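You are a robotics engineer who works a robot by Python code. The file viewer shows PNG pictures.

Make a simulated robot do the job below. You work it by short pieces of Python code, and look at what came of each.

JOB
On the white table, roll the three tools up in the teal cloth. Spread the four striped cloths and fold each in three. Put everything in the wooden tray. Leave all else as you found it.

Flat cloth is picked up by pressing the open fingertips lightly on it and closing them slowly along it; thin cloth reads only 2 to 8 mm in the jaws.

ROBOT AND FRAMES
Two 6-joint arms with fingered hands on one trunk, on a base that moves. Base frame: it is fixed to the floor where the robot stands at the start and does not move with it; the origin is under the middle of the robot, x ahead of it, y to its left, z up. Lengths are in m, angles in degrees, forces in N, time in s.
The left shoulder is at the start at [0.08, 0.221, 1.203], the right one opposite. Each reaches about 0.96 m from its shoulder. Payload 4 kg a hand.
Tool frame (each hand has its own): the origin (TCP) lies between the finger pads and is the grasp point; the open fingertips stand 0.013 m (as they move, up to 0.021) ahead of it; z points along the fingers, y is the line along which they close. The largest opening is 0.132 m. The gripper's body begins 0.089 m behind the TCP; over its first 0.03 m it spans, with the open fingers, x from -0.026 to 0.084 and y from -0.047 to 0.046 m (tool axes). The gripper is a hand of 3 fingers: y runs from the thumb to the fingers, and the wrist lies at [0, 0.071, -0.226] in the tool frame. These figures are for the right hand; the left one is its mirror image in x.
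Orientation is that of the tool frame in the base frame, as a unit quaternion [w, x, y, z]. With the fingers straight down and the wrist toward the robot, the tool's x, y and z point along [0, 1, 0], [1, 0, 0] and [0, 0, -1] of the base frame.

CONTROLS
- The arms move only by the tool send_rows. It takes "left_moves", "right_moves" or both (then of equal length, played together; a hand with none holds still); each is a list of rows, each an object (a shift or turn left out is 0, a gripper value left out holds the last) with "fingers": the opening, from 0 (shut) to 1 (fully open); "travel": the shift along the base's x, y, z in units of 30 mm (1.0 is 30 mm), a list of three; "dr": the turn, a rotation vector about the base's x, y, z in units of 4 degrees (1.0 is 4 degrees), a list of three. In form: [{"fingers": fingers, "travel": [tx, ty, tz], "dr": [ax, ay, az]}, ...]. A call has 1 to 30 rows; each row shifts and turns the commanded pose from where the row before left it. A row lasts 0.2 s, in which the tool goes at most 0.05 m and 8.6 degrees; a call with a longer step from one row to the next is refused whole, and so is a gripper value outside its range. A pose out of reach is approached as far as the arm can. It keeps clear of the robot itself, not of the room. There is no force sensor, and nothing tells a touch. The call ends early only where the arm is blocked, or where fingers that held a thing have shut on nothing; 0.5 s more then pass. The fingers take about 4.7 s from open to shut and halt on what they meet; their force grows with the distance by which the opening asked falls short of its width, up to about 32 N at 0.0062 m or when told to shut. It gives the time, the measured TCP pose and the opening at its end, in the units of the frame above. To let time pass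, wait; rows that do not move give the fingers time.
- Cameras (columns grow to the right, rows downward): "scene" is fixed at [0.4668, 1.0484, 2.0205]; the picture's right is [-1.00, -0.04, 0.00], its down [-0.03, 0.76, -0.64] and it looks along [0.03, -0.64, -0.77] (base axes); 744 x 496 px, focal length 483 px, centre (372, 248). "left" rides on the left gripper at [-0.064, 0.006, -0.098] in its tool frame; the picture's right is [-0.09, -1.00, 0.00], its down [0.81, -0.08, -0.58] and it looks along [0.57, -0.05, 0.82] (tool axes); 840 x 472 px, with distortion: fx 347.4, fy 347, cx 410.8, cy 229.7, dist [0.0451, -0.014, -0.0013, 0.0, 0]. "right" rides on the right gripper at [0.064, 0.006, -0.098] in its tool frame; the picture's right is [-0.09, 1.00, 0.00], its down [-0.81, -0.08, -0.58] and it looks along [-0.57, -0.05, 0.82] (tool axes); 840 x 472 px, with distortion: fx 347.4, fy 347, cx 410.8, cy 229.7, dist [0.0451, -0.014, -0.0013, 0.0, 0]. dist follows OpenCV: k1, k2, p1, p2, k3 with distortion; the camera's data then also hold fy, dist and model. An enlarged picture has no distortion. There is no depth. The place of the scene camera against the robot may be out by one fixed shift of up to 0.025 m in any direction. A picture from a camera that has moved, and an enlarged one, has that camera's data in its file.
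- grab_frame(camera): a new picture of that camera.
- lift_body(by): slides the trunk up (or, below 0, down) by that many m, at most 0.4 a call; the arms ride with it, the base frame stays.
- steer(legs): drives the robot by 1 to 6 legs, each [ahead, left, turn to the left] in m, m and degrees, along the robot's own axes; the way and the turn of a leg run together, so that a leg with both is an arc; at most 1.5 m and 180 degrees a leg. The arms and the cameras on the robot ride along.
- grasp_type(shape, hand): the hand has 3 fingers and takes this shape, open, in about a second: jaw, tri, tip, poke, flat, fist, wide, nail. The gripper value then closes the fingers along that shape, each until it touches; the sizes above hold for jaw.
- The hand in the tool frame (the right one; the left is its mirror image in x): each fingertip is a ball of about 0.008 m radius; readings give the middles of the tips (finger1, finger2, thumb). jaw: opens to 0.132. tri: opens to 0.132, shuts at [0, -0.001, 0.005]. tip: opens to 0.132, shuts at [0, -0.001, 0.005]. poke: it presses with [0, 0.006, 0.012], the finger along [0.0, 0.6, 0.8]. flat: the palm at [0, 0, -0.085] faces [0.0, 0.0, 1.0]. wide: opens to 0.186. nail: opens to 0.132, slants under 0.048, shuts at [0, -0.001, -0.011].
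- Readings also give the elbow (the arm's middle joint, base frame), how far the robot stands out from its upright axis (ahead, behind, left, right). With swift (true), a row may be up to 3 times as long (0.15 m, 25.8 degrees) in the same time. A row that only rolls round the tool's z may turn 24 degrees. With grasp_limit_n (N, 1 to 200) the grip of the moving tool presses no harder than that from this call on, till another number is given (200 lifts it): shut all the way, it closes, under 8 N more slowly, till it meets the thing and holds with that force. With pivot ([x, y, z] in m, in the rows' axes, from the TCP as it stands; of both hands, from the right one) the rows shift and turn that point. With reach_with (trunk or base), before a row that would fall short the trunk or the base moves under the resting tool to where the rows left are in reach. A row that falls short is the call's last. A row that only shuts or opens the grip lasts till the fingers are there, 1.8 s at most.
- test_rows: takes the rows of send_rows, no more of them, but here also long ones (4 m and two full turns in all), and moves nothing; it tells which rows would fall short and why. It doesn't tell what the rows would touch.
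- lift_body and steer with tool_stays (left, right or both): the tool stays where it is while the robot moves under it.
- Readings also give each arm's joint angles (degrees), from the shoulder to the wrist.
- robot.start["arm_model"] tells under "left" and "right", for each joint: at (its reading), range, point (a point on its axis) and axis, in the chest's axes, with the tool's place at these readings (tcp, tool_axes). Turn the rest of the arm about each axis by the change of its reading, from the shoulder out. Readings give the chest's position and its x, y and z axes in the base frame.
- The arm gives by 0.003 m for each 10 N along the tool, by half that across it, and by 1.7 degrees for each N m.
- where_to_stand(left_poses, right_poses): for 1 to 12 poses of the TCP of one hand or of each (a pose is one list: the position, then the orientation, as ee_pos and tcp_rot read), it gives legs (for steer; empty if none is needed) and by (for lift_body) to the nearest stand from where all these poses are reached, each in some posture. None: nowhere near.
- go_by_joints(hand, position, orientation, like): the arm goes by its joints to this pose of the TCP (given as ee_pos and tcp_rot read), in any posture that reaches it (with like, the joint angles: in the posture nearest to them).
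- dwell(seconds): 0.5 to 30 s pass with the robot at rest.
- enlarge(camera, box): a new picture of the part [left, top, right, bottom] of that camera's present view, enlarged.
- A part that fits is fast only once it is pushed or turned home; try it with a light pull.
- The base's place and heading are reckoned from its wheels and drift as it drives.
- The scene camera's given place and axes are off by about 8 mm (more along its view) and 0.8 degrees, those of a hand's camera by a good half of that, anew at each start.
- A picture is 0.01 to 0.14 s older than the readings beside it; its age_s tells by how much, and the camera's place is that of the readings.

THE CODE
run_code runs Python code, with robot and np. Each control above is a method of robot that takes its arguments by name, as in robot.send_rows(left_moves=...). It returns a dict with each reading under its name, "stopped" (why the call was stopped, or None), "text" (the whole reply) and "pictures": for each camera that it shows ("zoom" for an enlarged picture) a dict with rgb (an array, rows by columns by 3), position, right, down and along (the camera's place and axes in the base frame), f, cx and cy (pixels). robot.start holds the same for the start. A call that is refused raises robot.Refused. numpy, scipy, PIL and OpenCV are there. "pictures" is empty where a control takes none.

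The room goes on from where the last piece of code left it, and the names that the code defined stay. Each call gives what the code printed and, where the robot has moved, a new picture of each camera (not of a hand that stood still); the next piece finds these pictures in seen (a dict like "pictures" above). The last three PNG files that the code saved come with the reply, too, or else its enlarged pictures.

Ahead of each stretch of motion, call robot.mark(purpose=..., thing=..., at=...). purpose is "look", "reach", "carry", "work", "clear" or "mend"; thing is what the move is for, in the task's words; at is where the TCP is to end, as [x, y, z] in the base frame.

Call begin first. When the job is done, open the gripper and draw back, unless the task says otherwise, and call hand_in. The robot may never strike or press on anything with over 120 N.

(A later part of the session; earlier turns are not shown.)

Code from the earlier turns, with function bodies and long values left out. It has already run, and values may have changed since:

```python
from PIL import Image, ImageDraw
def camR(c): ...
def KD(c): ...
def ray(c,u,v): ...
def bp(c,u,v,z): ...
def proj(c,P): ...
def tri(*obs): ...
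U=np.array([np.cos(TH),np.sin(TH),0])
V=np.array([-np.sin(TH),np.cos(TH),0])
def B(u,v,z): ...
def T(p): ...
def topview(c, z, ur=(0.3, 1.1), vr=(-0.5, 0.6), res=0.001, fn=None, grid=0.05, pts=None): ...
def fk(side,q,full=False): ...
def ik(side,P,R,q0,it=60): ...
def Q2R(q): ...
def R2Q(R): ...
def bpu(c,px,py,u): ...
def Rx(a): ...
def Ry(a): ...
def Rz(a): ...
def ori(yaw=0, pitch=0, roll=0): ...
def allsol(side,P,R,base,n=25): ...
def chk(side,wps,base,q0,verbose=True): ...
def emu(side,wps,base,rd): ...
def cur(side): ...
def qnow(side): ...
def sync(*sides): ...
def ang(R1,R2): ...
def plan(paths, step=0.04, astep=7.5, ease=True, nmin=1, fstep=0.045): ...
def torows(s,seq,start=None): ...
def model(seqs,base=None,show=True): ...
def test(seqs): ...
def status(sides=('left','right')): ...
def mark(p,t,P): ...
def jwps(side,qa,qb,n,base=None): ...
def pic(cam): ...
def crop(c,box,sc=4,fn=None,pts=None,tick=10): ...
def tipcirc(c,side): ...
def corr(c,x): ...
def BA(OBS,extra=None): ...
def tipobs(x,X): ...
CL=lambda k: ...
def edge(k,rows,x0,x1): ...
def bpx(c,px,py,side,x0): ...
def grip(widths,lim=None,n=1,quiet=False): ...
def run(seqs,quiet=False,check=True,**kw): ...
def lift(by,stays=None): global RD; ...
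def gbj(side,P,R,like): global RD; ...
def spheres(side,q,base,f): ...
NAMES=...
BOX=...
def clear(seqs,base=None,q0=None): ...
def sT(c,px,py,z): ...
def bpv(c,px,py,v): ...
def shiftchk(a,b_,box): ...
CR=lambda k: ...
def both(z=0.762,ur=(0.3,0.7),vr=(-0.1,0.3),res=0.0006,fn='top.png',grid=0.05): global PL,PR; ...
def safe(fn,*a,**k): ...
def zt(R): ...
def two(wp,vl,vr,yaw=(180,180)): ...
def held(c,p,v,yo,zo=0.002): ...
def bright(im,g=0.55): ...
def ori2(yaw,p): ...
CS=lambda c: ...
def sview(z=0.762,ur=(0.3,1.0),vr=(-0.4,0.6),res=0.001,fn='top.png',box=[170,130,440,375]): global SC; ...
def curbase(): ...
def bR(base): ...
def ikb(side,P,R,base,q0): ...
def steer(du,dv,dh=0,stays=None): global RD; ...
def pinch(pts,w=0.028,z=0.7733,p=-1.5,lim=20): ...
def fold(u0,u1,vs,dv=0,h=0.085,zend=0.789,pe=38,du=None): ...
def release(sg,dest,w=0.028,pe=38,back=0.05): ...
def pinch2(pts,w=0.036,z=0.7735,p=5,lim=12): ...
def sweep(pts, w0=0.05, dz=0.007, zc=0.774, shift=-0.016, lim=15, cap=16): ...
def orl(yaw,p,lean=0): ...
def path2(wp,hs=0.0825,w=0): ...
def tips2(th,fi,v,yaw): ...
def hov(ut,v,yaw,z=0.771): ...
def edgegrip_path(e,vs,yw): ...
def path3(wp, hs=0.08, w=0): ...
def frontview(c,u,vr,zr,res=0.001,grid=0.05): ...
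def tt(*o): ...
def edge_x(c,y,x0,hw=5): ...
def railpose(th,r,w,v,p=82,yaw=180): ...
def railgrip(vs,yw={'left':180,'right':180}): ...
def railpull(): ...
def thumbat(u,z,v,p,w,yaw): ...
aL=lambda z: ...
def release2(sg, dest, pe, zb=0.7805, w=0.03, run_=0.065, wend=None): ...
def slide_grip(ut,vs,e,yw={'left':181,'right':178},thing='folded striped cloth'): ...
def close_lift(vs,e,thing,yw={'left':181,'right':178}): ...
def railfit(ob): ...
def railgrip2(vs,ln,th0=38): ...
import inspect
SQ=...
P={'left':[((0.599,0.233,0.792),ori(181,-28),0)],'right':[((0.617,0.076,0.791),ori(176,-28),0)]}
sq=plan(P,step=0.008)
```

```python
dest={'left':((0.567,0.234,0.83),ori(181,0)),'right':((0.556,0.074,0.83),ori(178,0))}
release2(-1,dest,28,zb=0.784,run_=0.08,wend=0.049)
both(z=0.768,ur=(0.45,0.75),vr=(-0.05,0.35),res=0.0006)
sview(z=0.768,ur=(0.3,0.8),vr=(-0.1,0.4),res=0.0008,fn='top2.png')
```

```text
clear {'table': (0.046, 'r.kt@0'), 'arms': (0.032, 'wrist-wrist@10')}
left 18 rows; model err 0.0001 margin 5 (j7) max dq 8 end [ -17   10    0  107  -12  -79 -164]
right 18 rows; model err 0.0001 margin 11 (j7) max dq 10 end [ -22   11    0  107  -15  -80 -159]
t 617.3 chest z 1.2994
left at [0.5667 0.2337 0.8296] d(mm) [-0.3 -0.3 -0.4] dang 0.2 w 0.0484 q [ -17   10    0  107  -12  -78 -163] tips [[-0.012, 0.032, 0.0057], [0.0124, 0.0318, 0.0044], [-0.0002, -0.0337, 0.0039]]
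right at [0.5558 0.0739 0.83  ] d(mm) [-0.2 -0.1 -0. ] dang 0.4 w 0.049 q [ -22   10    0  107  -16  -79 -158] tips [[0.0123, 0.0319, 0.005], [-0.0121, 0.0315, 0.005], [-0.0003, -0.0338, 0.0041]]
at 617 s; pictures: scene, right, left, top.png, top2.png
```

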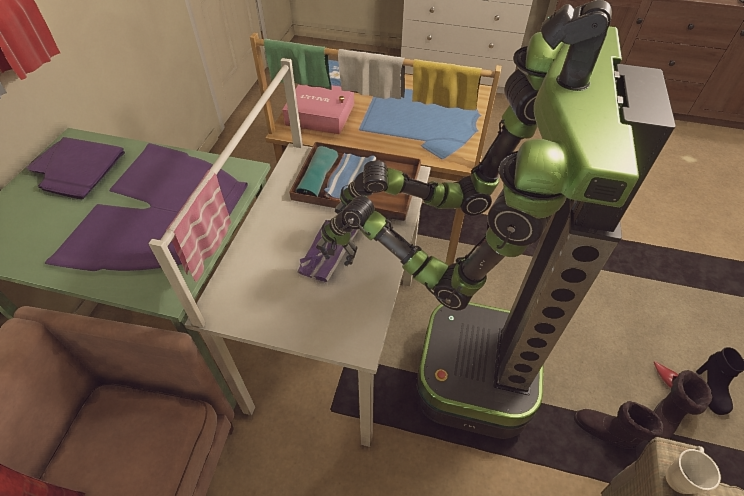

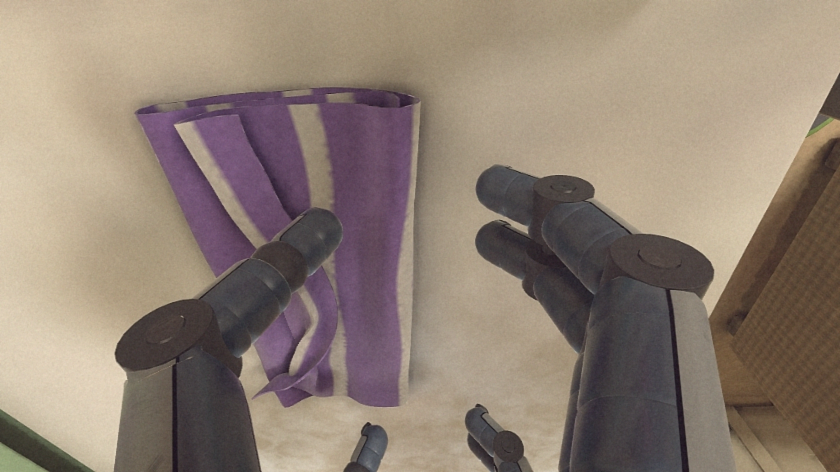

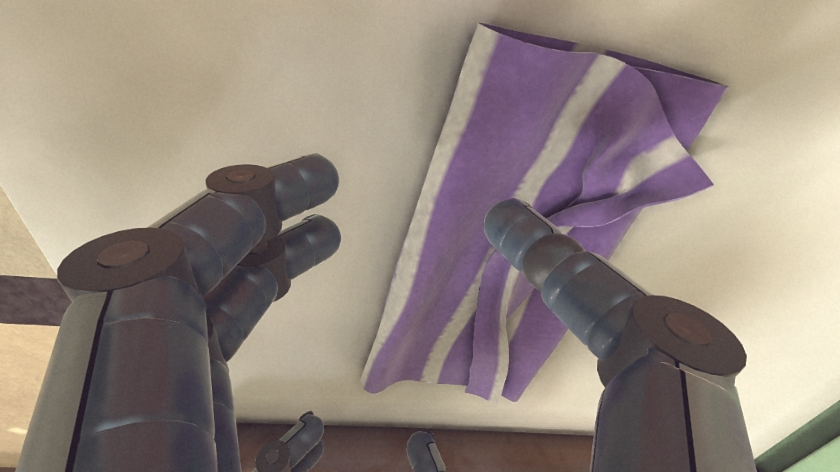

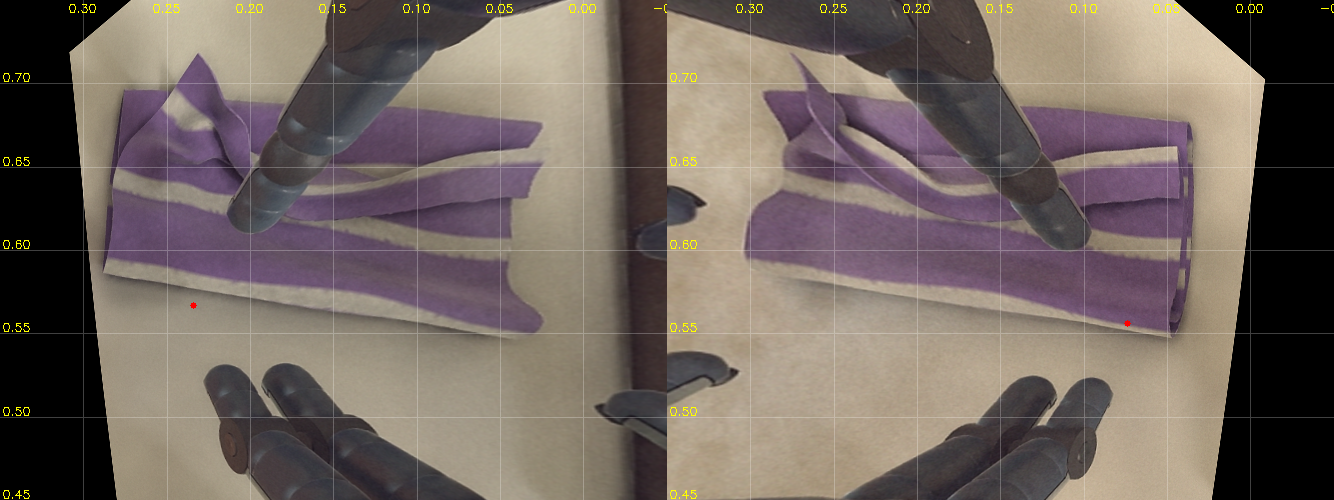

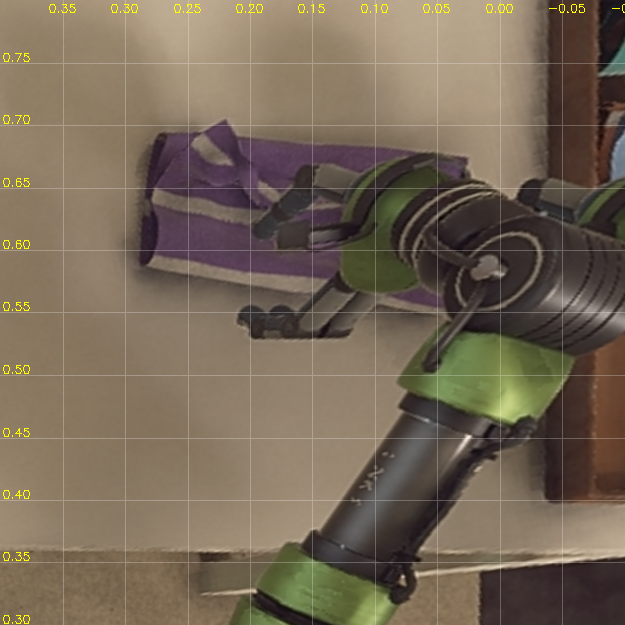

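```python
a=robot.enlarge(camera='left',box=[420,10,760,280])['pictures']['zoom']['rgb']
b=robot.enlarge(camera='right',box=[120,70,450,420])['pictures']['zoom']['rgb']
c=robot.enlarge(camera='scene',box=[285,225,375,285])['pictures']['zoom']['rgb']
Image.fromarray(a).save('a.png');Image.fromarray(b).save('b.png');Image.fromarray(c).save('c.png')
```

```text
at 617 s; pictures: a.png, b.png, c.png
```

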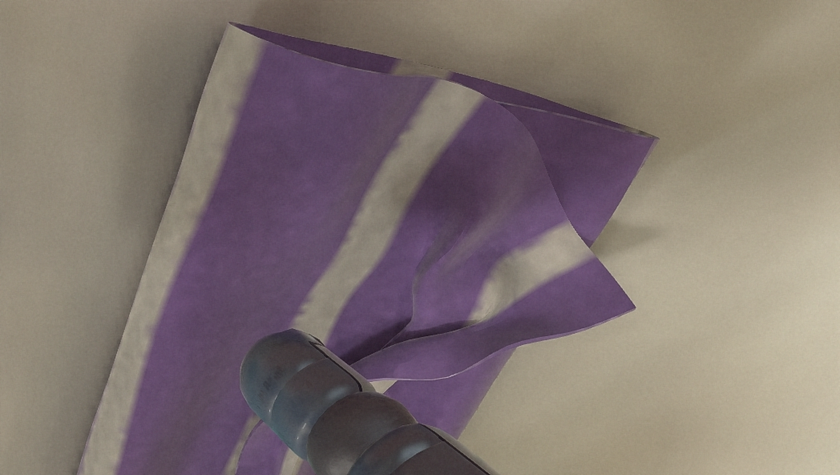

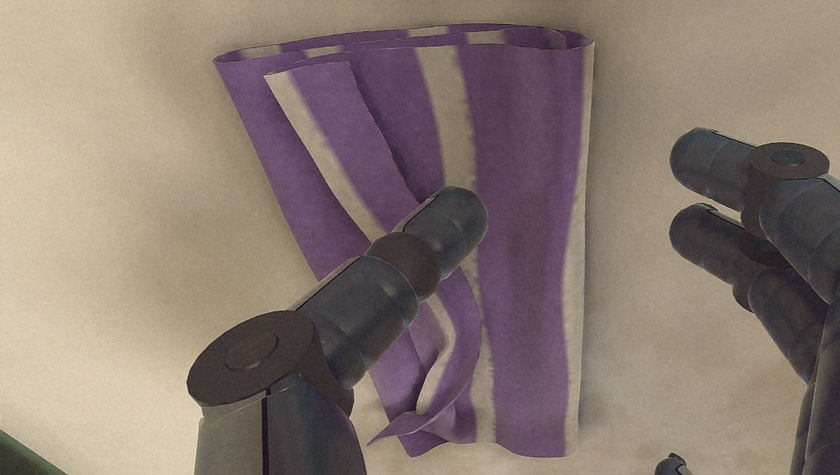

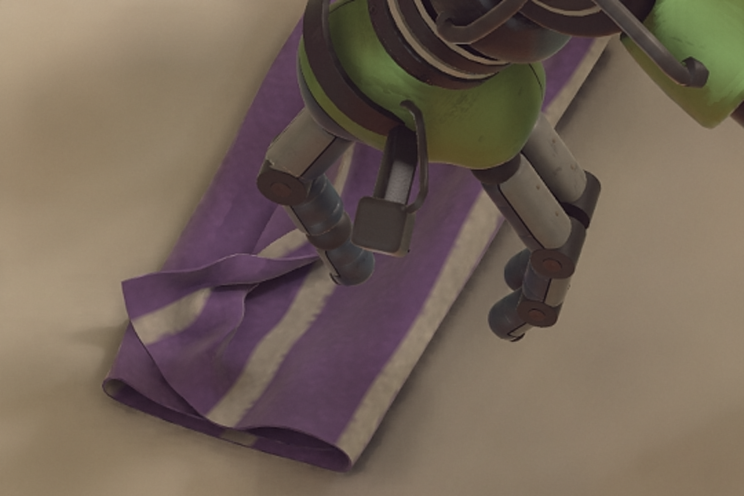

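```python
def spreadpose(uf,vf,zf,L,zt,yaw,lean):
    p=np.degrees(np.arctan2(zt-zf,L));R=Rz(yaw-180)@orl(180,p,lean);w=np.hypot(L,zt-zf)-0.017
    f=np.array([0,w/2+0.0078,0.005]);return (np.array([uf,vf,zf])-R@f,R,w)
def spread(S,L0=0.032,L1=0.125,zf=0.772,zt=0.7733):
    P={}
    for s,(uf,vf,yaw,ln) in S.items():
        P[s]=[spreadpose(uf,vf,zf+0.018,L0+0.004,zt+0.018,yaw,ln),spreadpose(uf,vf,zf,L0,zt,yaw,ln),spreadpose(uf,vf,zf,(L0+L1)/2,zt,yaw,ln),spreadpose(uf,vf,zf,L1,zt-0.001,yaw,ln),spreadpose(uf,vf,zf+0.012,L1+0.002,zt+0.014,yaw,ln)]
    return P
P=spread({'left':(0.592,0.208,188,-6),'right':(0.573,0.088,178,5)})
for s,(u,v,y) in {'left':(0.588,0.234,181),'right':(0.566,0.078,178)}.items(): P[s].append(((u+0.02,v,0.815),ori(y,0),0.085))
SQ=plan(P,step=[0.016,0.007,0.008,0.008,0.008,0.016],fstep=0.038);clear(SQ);model(SQ);print(len(SQ['left']))
```

```text
clear {'arms': (0.028, 'wrist-wrist@3')}
left 35 rows; model err 0.0001 margin 8 (j7) max dq 3 end [ -16   15    0   98  -11  -75 -164]
right 35 rows; model err 0.0001 margin 14 (j7) max dq 3 end [ -21   14    0   99  -15  -76 -158]
35
at 617 s; pictures: none, as the robot has not moved
```

```python
mark('mend','purple striped cloth, smooth the turned-back hem',(0.636,0.088,0.778))
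safe(run,SQ)
both(z=0.768,ur=(0.45,0.75),vr=(-0.05,0.35),res=0.0006)
sview(z=0.768,ur=(0.3,0.8),vr=(-0.1,0.4),res=0.0008,fn='top2.png')
```

```text
left 35 rows; model err 0.0001 margin 8 (j7) max dq 3 end [ -16   15    0   98  -11  -75 -164]
right 35 rows; model err 0.0001 margin 14 (j7) max dq 3 end [ -21   14    0   99  -15  -76 -158]
t 625.6 chest z 1.2994
left at [0.6072 0.2338 0.8148] d(mm) [-0.8 -0.2 -0.2] dang 0.3 w 0.0841 q [ -16   15    0   98  -11  -74 -164] tips [[-0.0122, 0.0498, 0.0048], [0.0123, 0.05, 0.0054], [-0.0004, -0.0506, 0.0041]]
right at [0.5853 0.0773 0.8147] d(mm) [-0.7 -0.7 -0.3] dang 0.4 w 0.0841 q [ -21   13    0  100  -15  -75 -158] tips [[0.0118, 0.0488, 0.0047], [-0.0116, 0.0515, 0.0062], [0.0004, -0.051, 0.0042]]
at 626 s; pictures: scene, right, left, top.png, top2.png
```

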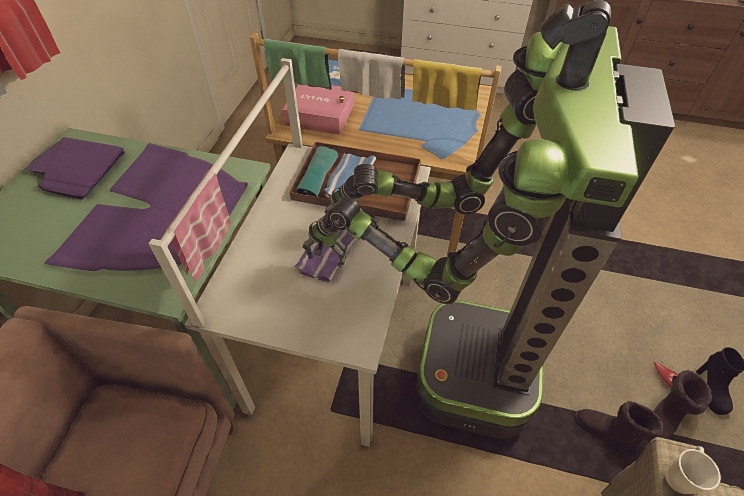

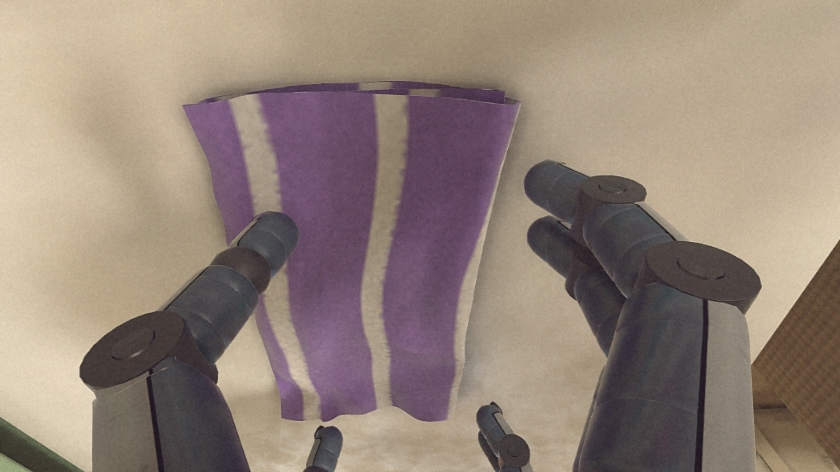

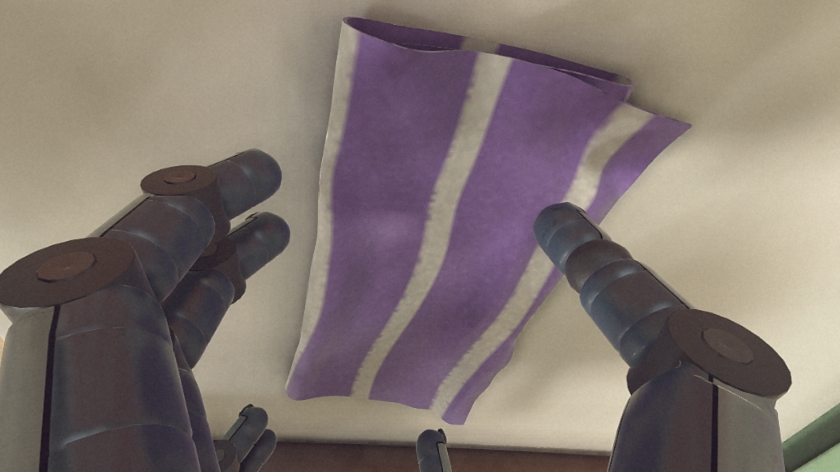

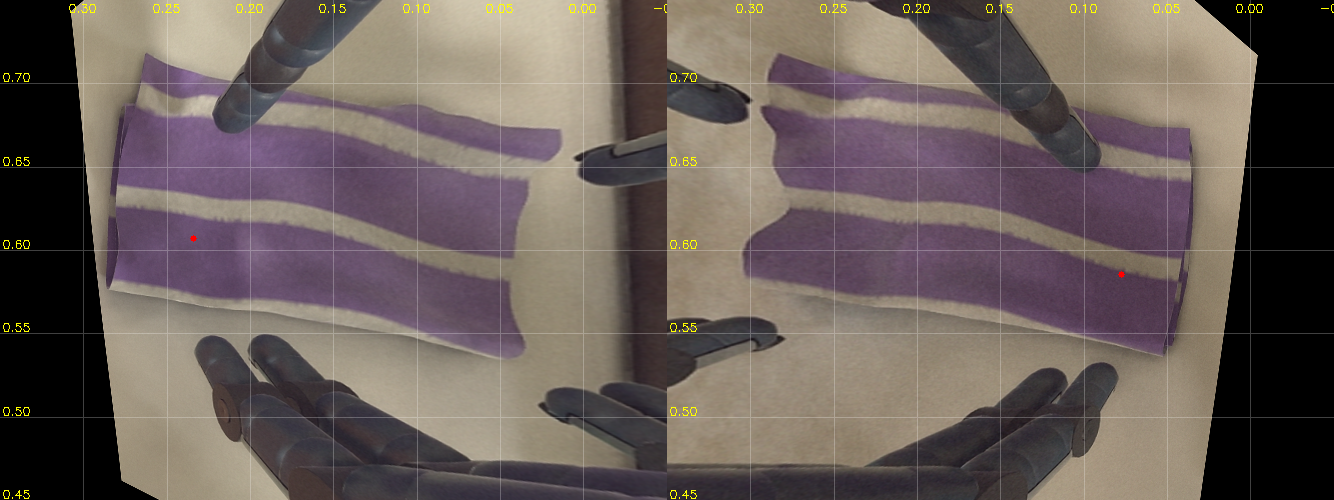

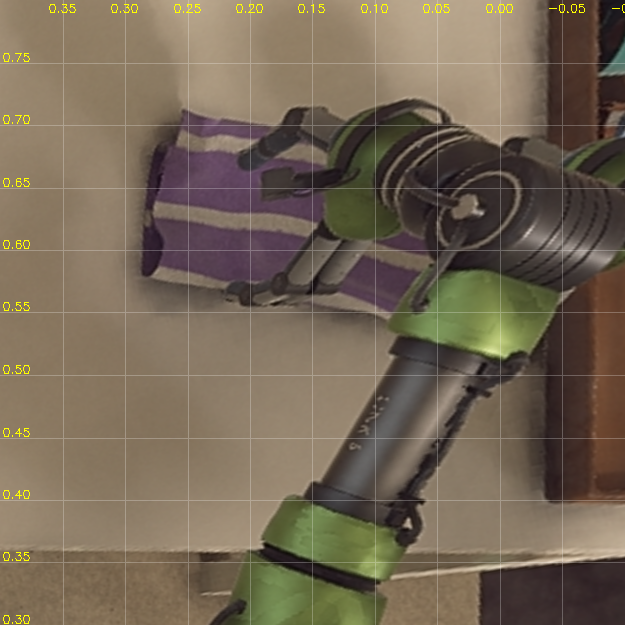

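```python
e=0.362;vs={'left':0.2395,'right':0.0805}
slide_grip({'left':0.612,'right':0.587},vs,e,thing='folded purple cloth')
```

```text
clear {'table': (0.048, 'r.k2@30'), 'arms': (0.034, 'wrist-wrist@0')}
left 34 rows; model err 0.0001 margin 8 (j7) max dq 11 end [-64 -37   0 117 -89 -64 -81]
right 34 rows; model err 0.0001 margin 14 (j7) max dq 9 end [-70 -31   0 114 -86 -71 -84]
t 635.0 chest z 1.2995
left at [0.3542 0.2383 0.7644] d(mm) [-2.9 -1.2  0.7] dang 0.1 w 0.0081 q [-65 -37   0 116 -89 -65 -80] tips [[-0.0122, 0.0093, 0.0048], [0.011, 0.0095, 0.0045], [0.0001, -0.0117, 0.0037]]
right at [0.3566 0.0796 0.7636] d(mm) [-0.5 -0.9 -0.1] dang 0.3 w 0.0137 q [-70 -31   0 113 -87 -71 -82] tips [[0.0126, 0.0142, 0.0046], [-0.012, 0.0142, 0.0045], [0.0004, -0.0161, 0.0044]]
at 635 s; pictures: scene, right, left
```

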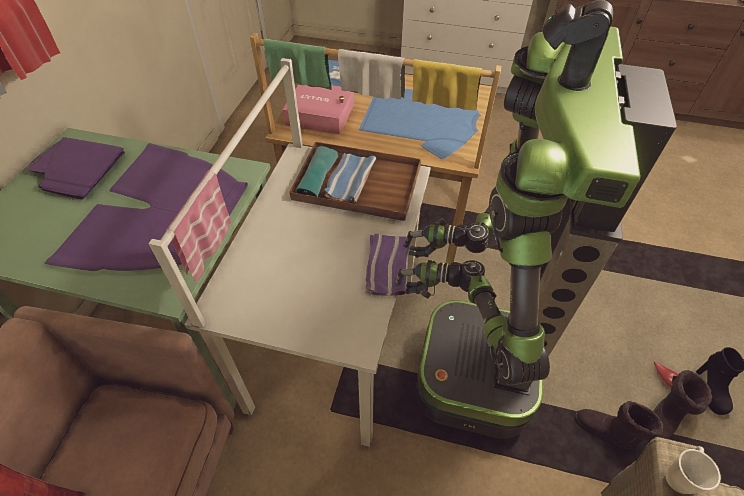

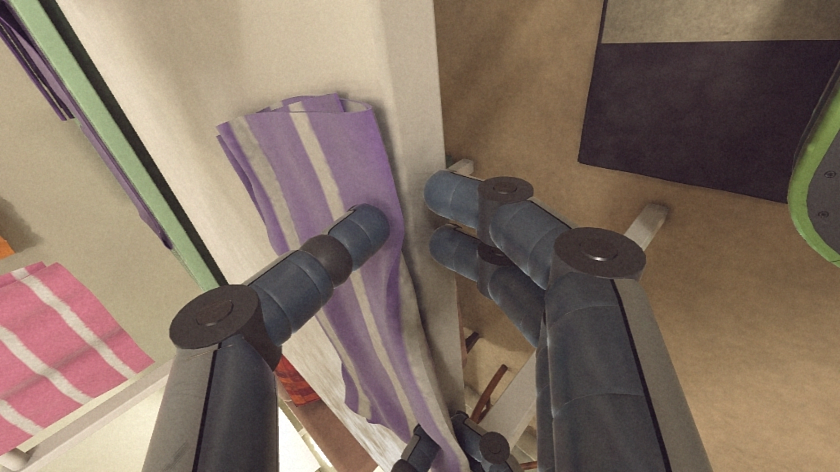

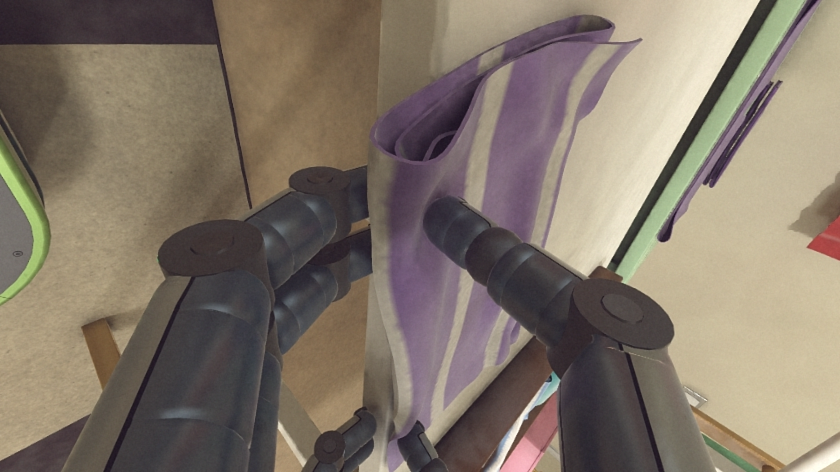

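```python
sview(z=0.766,ur=(0.28,0.56),vr=(-0.05,0.35),res=0.0005,fn='top2.png',box=[340,205,440,315])
b=robot.enlarge(camera='right',box=[200,60,520,330])['pictures']['zoom']['rgb'];Image.fromarray(b).save('b.png')
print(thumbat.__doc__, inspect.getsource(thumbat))
```

```text
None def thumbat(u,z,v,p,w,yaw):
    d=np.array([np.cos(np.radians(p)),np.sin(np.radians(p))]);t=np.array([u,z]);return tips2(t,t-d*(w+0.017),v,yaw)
at 635 s; pictures: top2.png, b.png
```

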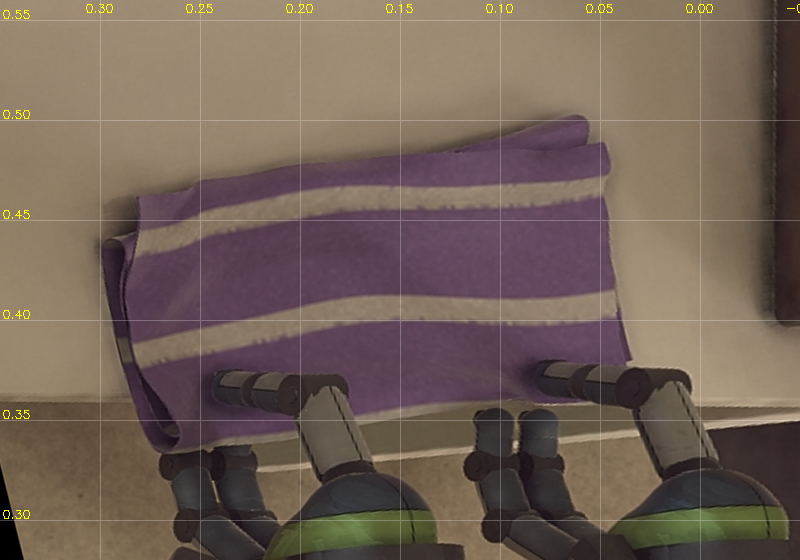

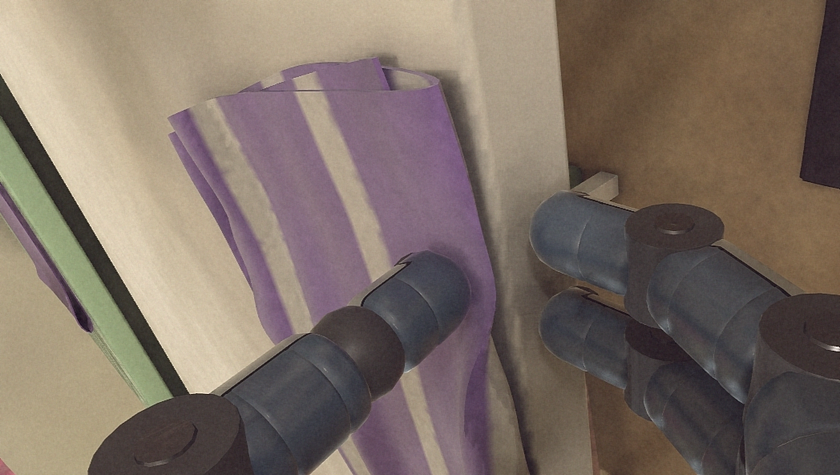

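```python
mark('mend','folded purple cloth (draw its right end over the table edge)',(e-0.006,0.081,0.764))
v=0.081
W=[((e+0.012,0.781),(e-0.015,0.750)),((e+0.043,0.779),(e-0.017,0.746)),((e+0.043,0.7698),(e-0.019,0.743)),((e+0.031,0.7698),(e-0.018,0.744)),((e+0.020,0.770),(e-0.0135,0.746)),((e+0.009,0.7703),(e-0.0125,0.750))]
sq=plan({'right':[tips2(t,f,v,178) for t,f in W]},step=[0.008,0.01,0.005,0.006,0.006,0.006],astep=5,fstep=0.036);clear(sq);safe(run,sq)
sview(z=0.766,ur=(0.28,0.56),vr=(-0.05,0.35),res=0.0005,fn='top2.png',box=[340,205,440,315])
```

```text
clear {'table': (0.044, 'r.k2@9'), 'arms': (0.033, 'wrist-wrist@1')}
right 19 rows; model err 0.0001 margin 25 (j4) max dq 6 end [-69 -30   0 115 -85 -70 -85]
t 639.5 chest z 1.2995
right at [0.3567 0.0805 0.7649] d(mm) [-0.5 -0.5  1.5] dang 0.4 w 0.0127 q [-70 -31   0 114 -85 -71 -84] tips [[0.0121, 0.0083, 0.0029], [-0.0118, 0.0092, 0.0028], [-0.0005, -0.0097, 0.001]]
Traceback (most recent call last):
  File "code210", line 5, in <module>
    sview(z=0.766,ur=(0.28,0.56),vr=(-0.05,0.35),res=0.0005,fn='top2.png',box=[340,205,440,315])
    ~~~~~^^^^^^^^^^^^^^^^^^^^^^^^^^^^^^^^^^^^^^^^^^^^^^^^^^^^^^^^^^^^^^^^^^^^^^^^^^^^^^^^^^^^^^^
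  File "code65", line 12, in sview
    SC=CS(robot.enlarge(camera='scene',box=box)['pictures']['zoom']);return topview(SC,z,ur,vr,res,fn=fn)
                                                                            ~~~~~~~^^^^^^^^^^^^^^^^^^^^^^
  File "code4", line 10, in topview
    P=uu[...,None]*U+vv[...,None]*V+z*W
                                    ~^~
TypeError: can't multiply sequence by non-int of type 'float'
at 640 s; pictures: scene, 715_zoom.png
```

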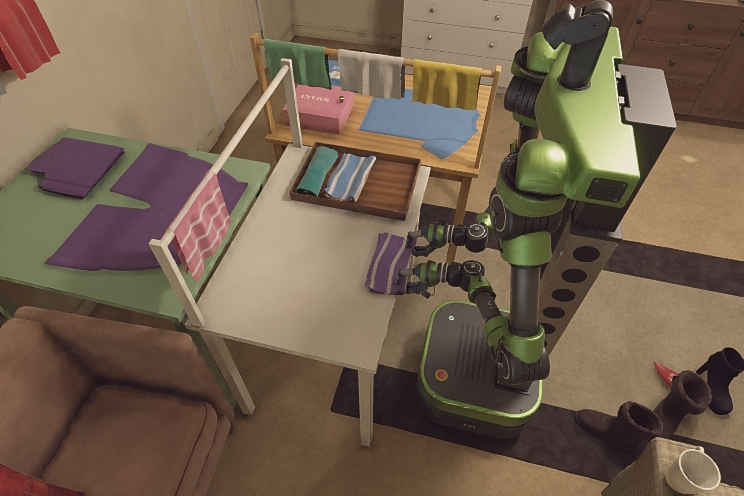

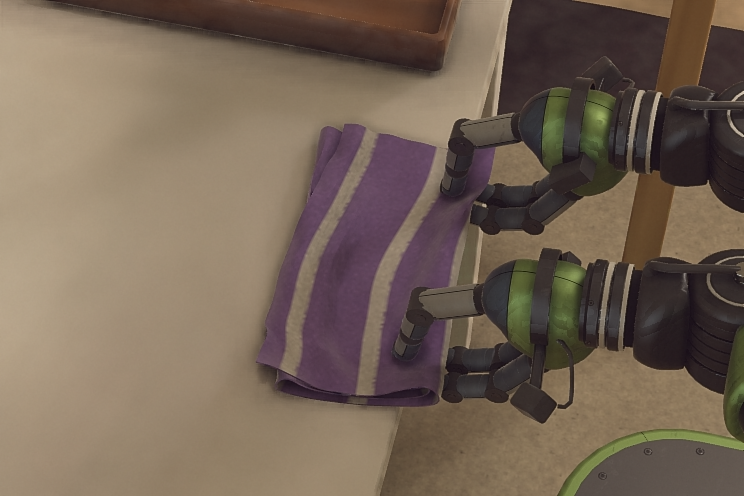

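```python
W=np.array([0,0,1.]);print(U,V,W)
sview(z=0.766,ur=(0.28,0.56),vr=(-0.05,0.35),res=0.0005,fn='top2.png',box=[340,205,440,315])
b=robot.enlarge(camera='right',box=[200,60,520,330])['pictures']['zoom']['rgb'];Image.fromarray(b).save('b.png')
a=robot.enlarge(camera='left',box=[300,0,660,330])['pictures']['zoom']['rgb'];Image.fromarray(a).save('a.png')
```

```text
[ 0.9799 -0.1994  0.    ] [0.1994 0.9799 0.    ] [0. 0. 1.]
at 640 s; pictures: top2.png, b.png, a.png
```

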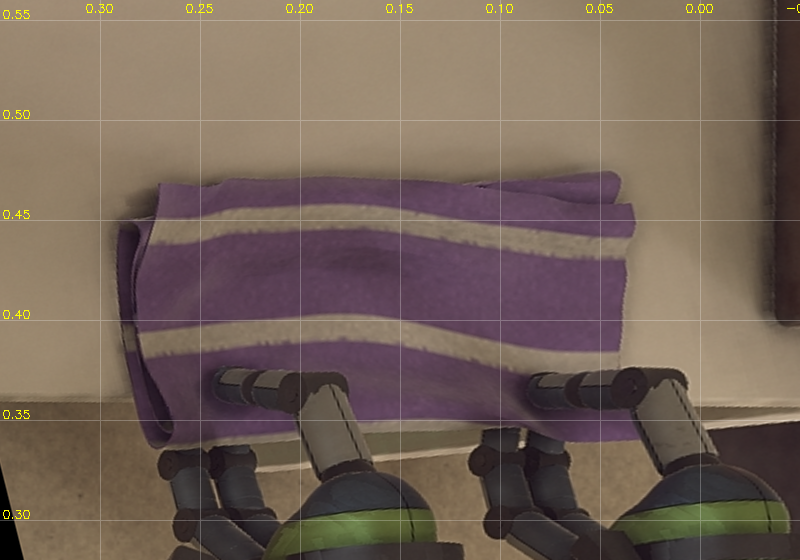

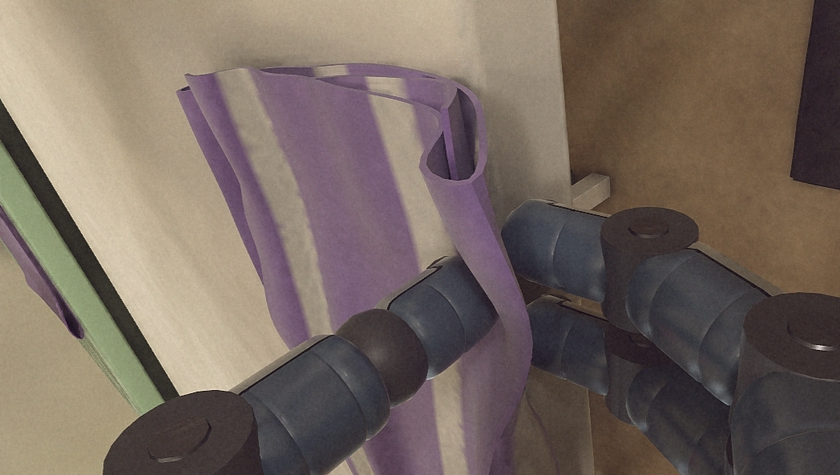

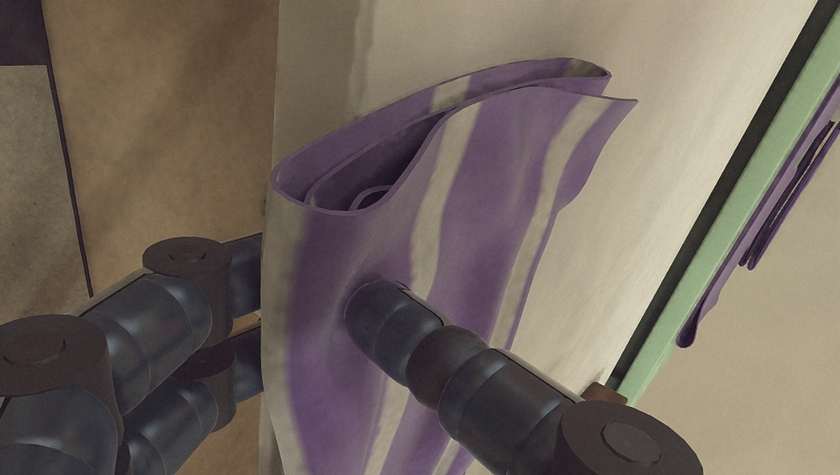

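```python
close_lift({'left':0.2395,'right':0.081},e,'folded purple cloth')
print(BOX); print(NAMES); print(curbase())
```

```text
left 1 rows; model err 0.0000 margin 29 (j4) max dq 2 end [-63 -37   0 118 -88 -63 -82]
right 1 rows; model err 0.0000 margin 32 (j4) max dq 1 end [-70 -31   0 115 -85 -71 -85]
t 641.4 chest z 1.2994
left at [0.3551 0.2388 0.7694] d(mm) [-0.9 -0.7  0.4] dang 0.4 w 0.0075 q [-65 -37   0 117 -88 -65 -81] tips [[-0.0121, 0.0063, 0.0044], [0.0113, 0.0072, 0.0035], [0.0003, -0.0101, 0.0022]]
right at [0.3555 0.0803 0.7694] d(mm) [-0.5 -0.7  0.4] dang 0.4 w 0.0085 q [-70 -31   0 115 -86 -71 -84] tips [[0.0122, 0.0075, 0.0032], [-0.0113, 0.0083, 0.004], [0.0, -0.009, 0.0015]]
clear {'arms': (0.025, 'wrist-wrist@11')}
left 12 rows; model err 0.0000 margin 5 (j4) max dq 9 end [ -28  -11    0  140  -29  -67 -156]
right 12 rows; model err 0.0000 margin 9 (j4) max dq 7 end [ -38   -6    0  136  -43  -75 -141]
t 644.4 chest z 1.2994
left at [0.4792 0.2395 0.9395] d(mm) [-0.8  0.  -0.5] dang 0.2 w 0.0075 q [ -29  -12    0  140  -30  -66 -154] tips [[-0.0126, 0.0083, 0.0043], [0.0113, 0.0072, 0.0035], [0.0003, -0.0101, 0.0022]]
right at [0.4794 0.0802 0.9401] d(mm) [-0.6 -0.8  0.1] dang 0.3 w 0.0085 q [ -38   -7    0  136  -43  -74 -140] tips [[0.0122, 0.0075, 0.0032], [-0.0113, 0.0083, 0.004], [0.0005, -0.009, 0.0003]]
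{'table': ((0.355, -0.36, 0.7), (0.955, 0.545, 0.761)), 'rail': ((0.895, -0.36, 0.89), (0.945, 0.545, 1.125)), 'postL': ((0.895, 0.51, 0.76), (0.945, 0.55, 1.14)), 'postR': ((0.895, -0.36, 0.76), (0.945, -0.32, 1.14)), 'trayL': ((0.388, -0.048, 0.76), (0.834, -0.04, 0.802)), 'trayR': ((0.388, -0.351, 0.76), (0.834, -0.343, 0.802)), 'trayN': ((0.398, -0.351, 0.76), (0.406, -0.04, 0.802)), 'trayF': ((0.826, -0.351, 0.76), (0.834, -0.04, 0.802)), 'wpost': ((0.165, -0.41, 0.76), (0.195, -0.368, 1.2)), 'wrail': ((0.18, -0.42, 1.02), (1.03, -0.362, 1.19))}
['elbow', 'fa1', 'fa2', 'fa3', 'fa4', 'wrist', 'ua1', 'ua2', 'j7', 'palm', 'palmF', 'palmT', 'cam', 'f1', 'f2', 'th', 'k1', 'k2', 'kt']
(0.010289360029372526, 0.13802220498958112, -0.025686842089115404, 1.2994, array([[ 1.    ,  0.0004,  0.001 ],
       [-0.0004,  1.    ,  0.0001],
       [-0.001 , -0.0001,  1.    ]]))
at 644 s; pictures: scene, right, left
```

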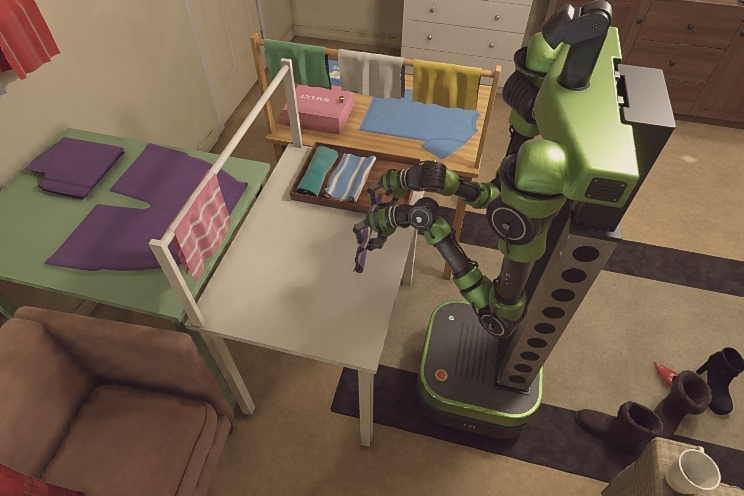

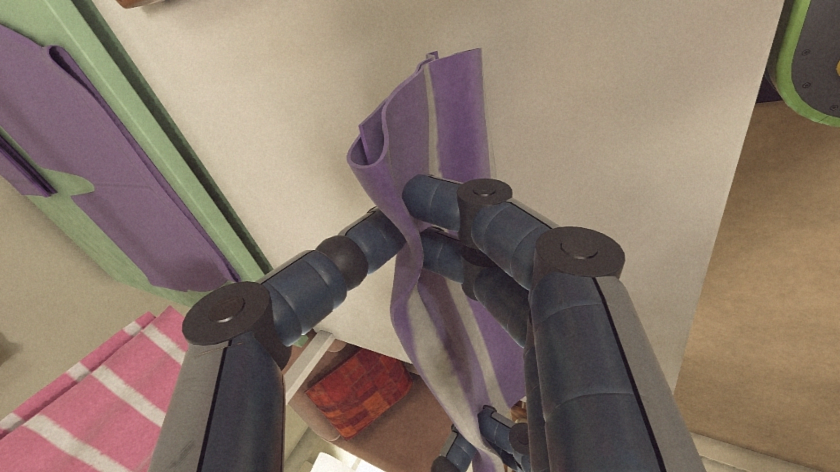

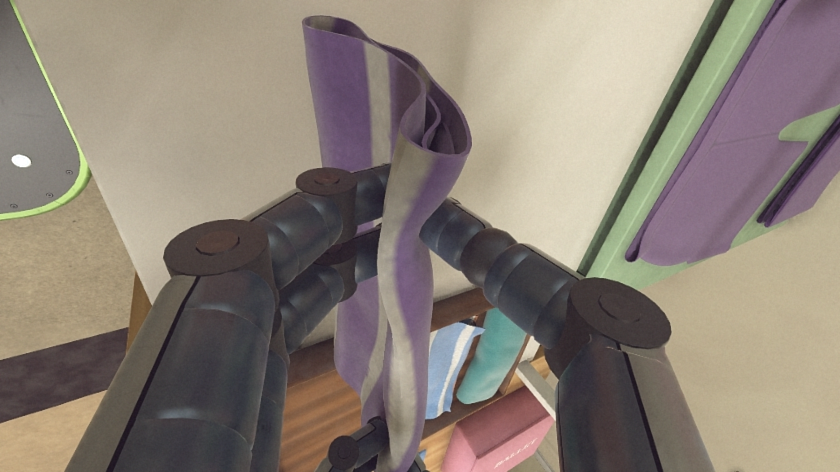

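```python
def evalpath(wp,base,q0,hs=0.0795,fw=0.0):
    Pp=path3(wp,hs=hs);q={s:np.array(q0[s],float) for s in q0};best={};worst=0;mm=99
    LIM=np.array([j['range'] for j in robot.start['arm_model']['left']['joints']]) if 'joints' in robot.start['arm_model']['left'] else None
    out=[]
    for i in range(len(wp)):
        S={}
        for s in q:
            P,R,w=Pp[s][i]
            for _ in range(3): q[s],er=ikb(s,np.array(P),R,base,q[s])
            worst=max(worst,er);S[s]=spheres(s,q[s],base,w/0.132)
            for k,(lo,hi) in BOX.items():
                d=np.linalg.norm(S[s][:,:3]-np.clip(S[s][:,:3],lo,hi),axis=1)-S[s][:,3]
                if k=='table': d[13:16]=9
                if k not in best or d.min()<best[k][0]: best[k]=(round(float(d.min()),3),f'{s[0]}.{NAMES[d.argmin()]}@{i}')
        D=np.linalg.norm(S['left'][:,None,:3]-S['right'][None,:,:3],axis=2)-S['left'][:,None,3]-S['right'][None,:,3]
        if 'arms' not in best or D.min()<best['arms'][0]: best['arms']=(round(float(D.min()),3),i)
        out.append({s:np.round(q[s]).astype(int) for s in q})
    return worst,{k:v for k,v in best.items() if v[0]<0.08 and k not in('table',)},out
q0={s:qnow(s) for s in ('left','right')}
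cb=curbase()
for bu in (-0.03,0.01,0.04):
  for yr,ln in ((168,-8),(160,-8),(176,-8),(168,-12)):
    wp=[(0.53,-0.06,0.94,28,180,168,-3),(0.565,-0.1955,0.92,24,178,yr,ln),(0.562,-0.1955,0.872,22,178,yr,ln),(0.51,-0.1955,0.82,20,178,yr,ln),(0.468,-0.1955,0.79,16,178,yr,ln),(0.465,-0.1955,0.793,14,178,yr,ln,0.022),(0.458,-0.1955,0.84,12,178,yr,ln,0.03)]
    base=(bu,-0.018,0,cb[3],cb[4])
    wst,b,out=evalpath(wp,base,q0)
    print(bu,yr,ln,'err %.3f'%wst,b,out[4])
```

```text
-0.03 168 -8 err 0.000 {'trayL': (0.043, 'l.k2@4'), 'trayR': (0.05, 'r.f1@4'), 'trayN': (0.015, 'l.k2@4'), 'wrail': (0.014, 'r.cam@1'), 'arms': (0.021, 6)} {'left': array([ -45,    5,    0,  101,  -35,  -62, -132]), 'right': array([  -2,  -13,    0,  120,  -20,  -53, -163])}
-0.03 160 -8 err 0.000 {'trayL': (0.043, 'l.k2@4'), 'trayR': (0.051, 'r.f1@4'), 'trayN': (0.014, 'r.k1@4'), 'wrail': (0.017, 'r.cam@1'), 'arms': (0.011, 1)} {'left': array([ -45,    5,    0,  101,  -35,  -62, -132]), 'right': array([  -4,  -12,    0,  119,  -27,  -55, -151])}
-0.03 176 -8 err 0.033 {'trayL': (0.043, 'l.k2@4'), 'trayR': (0.053, 'r.f1@4'), 'trayN': (0.015, 'r.k2@4'), 'wpost': (0.079, 'r.fa2@3'), 'wrail': (0.014, 'r.cam@1'), 'arms': (0.022, 0)} {'left': array([ -45,    5,    0,  101,  -35,  -62, -132]), 'right': array([   0,  -13,    0,  120,  -11,  -51, -172])}
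-0.03 168 -12 err 0.000 {'trayL': (0.04, 'l.k2@4'), 'trayR': (0.049, 'r.f1@4'), 'trayN': (0.014, 'r.k2@4'), 'wrail': (0.022, 'r.cam@1'), 'arms': (0.018, 6)} {'left': array([ -44,    4,    0,  103,  -32,  -59, -132]), 'right': array([  -5,  -12,    0,  119,  -27,  -54, -159])}
0.01 168 -8 err 0.000 {'trayL': (0.043, 'l.k2@4'), 'trayR': (0.05, 'r.f1@4'), 'trayN': (0.015, 'l.k2@4'), 'wpost': (0.078, 'r.elbow@1'), 'wrail': (0.014, 'r.cam@1'), 'arms': (0.021, 6)} {'left': array([ -49,    1,    0,  106,  -38,  -65, -129]), 'right': array([  -2,  -19,    0,  125,  -20,  -52, -162])}
0.01 160 -8 err 0.000 {'trayL': (0.043, 'l.k2@4'), 'trayR': (0.051, 'r.f1@4'), 'trayN': (0.014, 'r.k1@4'), 'wpost': (0.078, 'r.elbow@1'), 'wrail': (0.017, 'r.cam@1'), 'arms': (0.011, 1)} {'left': array([ -49,    1,    0,  106,  -38,  -65, -129]), 'right': array([  -4,  -18,    0,  124,  -28,  -55, -150])}
0.01 176 -8 err 0.032 {'trayL': (0.043, 'l.k2@4'), 'trayR': (0.053, 'r.f1@4'), 'trayN': (0.015, 'r.k2@4'), 'wpost': (0.078, 'r.elbow@1'), 'wrail': (0.014, 'r.cam@1'), 'arms': (0.022, 0)} {'left': array([ -49,    1,    0,  106,  -38,  -65, -129]), 'right': array([   0,  -19,    0,  125,  -12,  -50, -172])}
0.01 168 -12 err 0.000 {'trayL': (0.04, 'l.k2@4'), 'trayR': (0.049, 'r.f1@4'), 'trayN': (0.014, 'r.k2@4'), 'wpost': (0.079, 'r.elbow@1'), 'wrail': (0.022, 'r.cam@1'), 'arms': (0.018, 6)} {'left': array([ -48,    0,    0,  107,  -35,  -62, -128]), 'right': array([  -6,  -19,    0,  124,  -28,  -53, -158])}
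0.04 168 -8 err 0.000 {'trayL': (0.043, 'l.k2@4'), 'trayR': (0.05, 'r.f1@4'), 'trayN': (0.015, 'l.k2@4'), 'wpost': (0.076, 'r.elbow@0'), 'wrail': (0.014, 'r.cam@1'), 'arms': (0.021, 6)} {'left': array([ -53,   -2,    0,  109,  -40,  -67, -126]), 'right': array([  -3,  -24,    0,  128,  -21,  -50, -161])}
0.04 160 -8 err 0.000 {'trayL': (0.043, 'l.k2@4'), 'trayR': (0.051, 'r.f1@4'), 'trayN': (0.014, 'r.k1@4'), 'wpost': (0.076, 'r.elbow@0'), 'wrail': (0.017, 'r.cam@1'), 'arms': (0.011, 1)} {'left': array([ -53,   -2,    0,  109,  -40,  -67, -126]), 'right': array([  -5,  -23,    0,  128,  -29,  -54, -148])}
0.04 176 -8 err 0.031 {'trayL': (0.043, 'l.k2@4'), 'trayR': (0.052, 'r.f1@4'), 'trayN': (0.015, 'r.k2@4'), 'wpost': (0.076, 'r.elbow@0'), 'wrail': (0.014, 'r.cam@1'), 'arms': (0.022, 0)} {'left': array([ -53,   -2,    0,  109,  -40,  -67, -126]), 'right': array([   0,  -24,    0,  129,  -12,  -49, -172])}
0.04 168 -12 err 0.000 {'trayL': (0.04, 'l.k2@4'), 'trayR': (0.049, 'r.f1@4'), 'trayN': (0.014, 'r.k2@4'), 'wpost': (0.076, 'r.elbow@0'), 'wrail': (0.022, 'r.cam@1'), 'arms': (0.018, 6)} {'left': array([ -51,   -3,    0,  111,  -38,  -64, -125]), 'right': array([  -7,  -24,    0,  127,  -29,  -52, -156])}
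at 644 s; pictures: none, as the robot has not moved
```

```python
mark('carry','folded purple cloth to the wooden tray',(0.464,-0.275,0.79))
cb=curbase();steer(0.0,-0.018-cb[1])
wp=[(0.53,-0.08,0.935,27,179,168,-5),(0.562,-0.172,0.924,25,178,168,-10),(0.565,-0.1955,0.893,24,178,168,-10)]
SQ=plan(path3(wp,hs=0.0795),step=[0.028,0.024,0.014],astep=5);clear(SQ);model(SQ)
sview(z=0.769,ur=(0.3,0.9),vr=(-0.4,0.1),res=0.0008,fn='top2.png',box=[270,120,450,260])
```

```text
steer None [ 0.009 -0.017  0.069  1.299] 646.3
clear {'wrail': (0.023, 'r.cam@10'), 'arms': (0.019, 'wrist-wrist@8')}
left 12 rows; model err 0.0001 margin 8 (j4) max dq 4 end [ -42   12    0  107  -34  -63 -140]
right 12 rows; model err 0.0001 margin 7 (j7) max dq 5 end [  -3   -3    0  125  -21  -59 -165]
at 646 s; pictures: scene, right, left, top2.png
```

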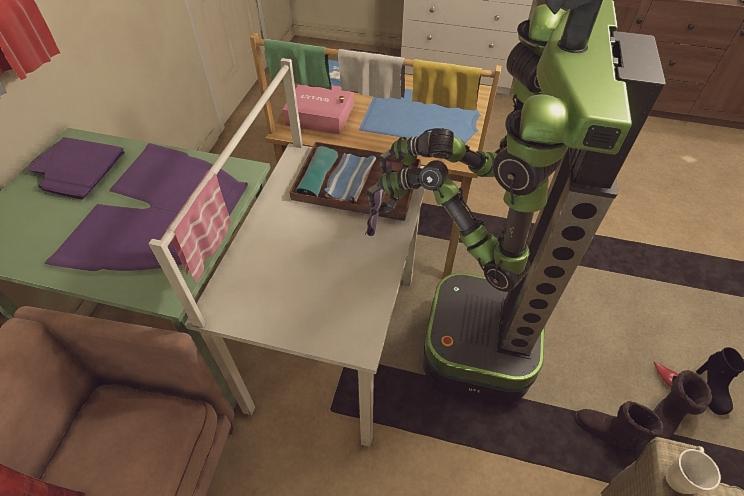

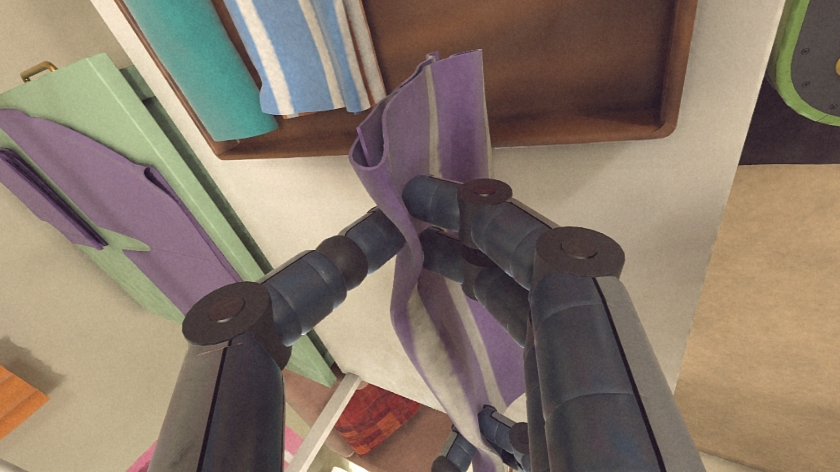

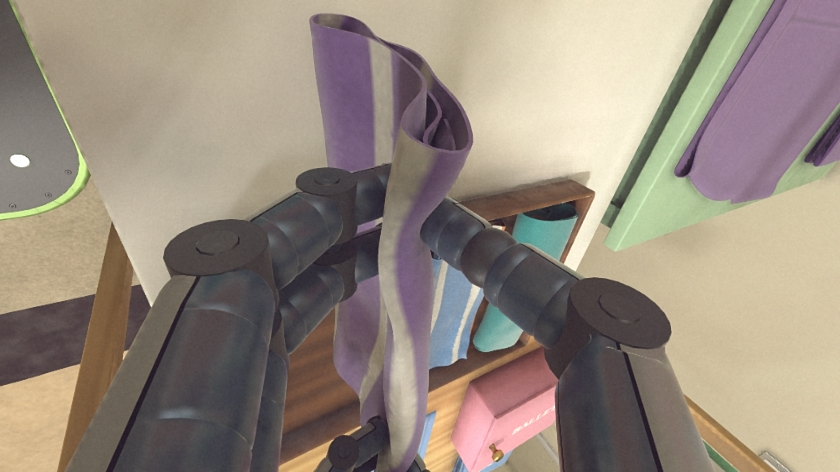

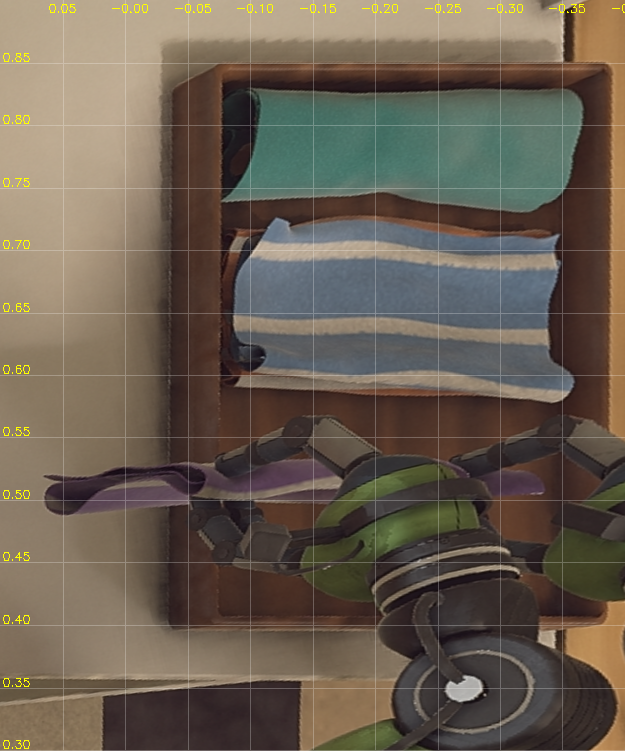

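```python
PR=CR(pic('right'));topview(PR,0.802,(0.35,0.87),(-0.25,0.05),0.0006,fn='top.png',grid=0.05)
PLc=CL(pic('left'));topview(PLc,0.802,(0.35,0.87),(-0.4,0.05),0.0007,fn='top2.png',grid=0.05)
```

```text
at 647 s; pictures: top.png, top2.png
```

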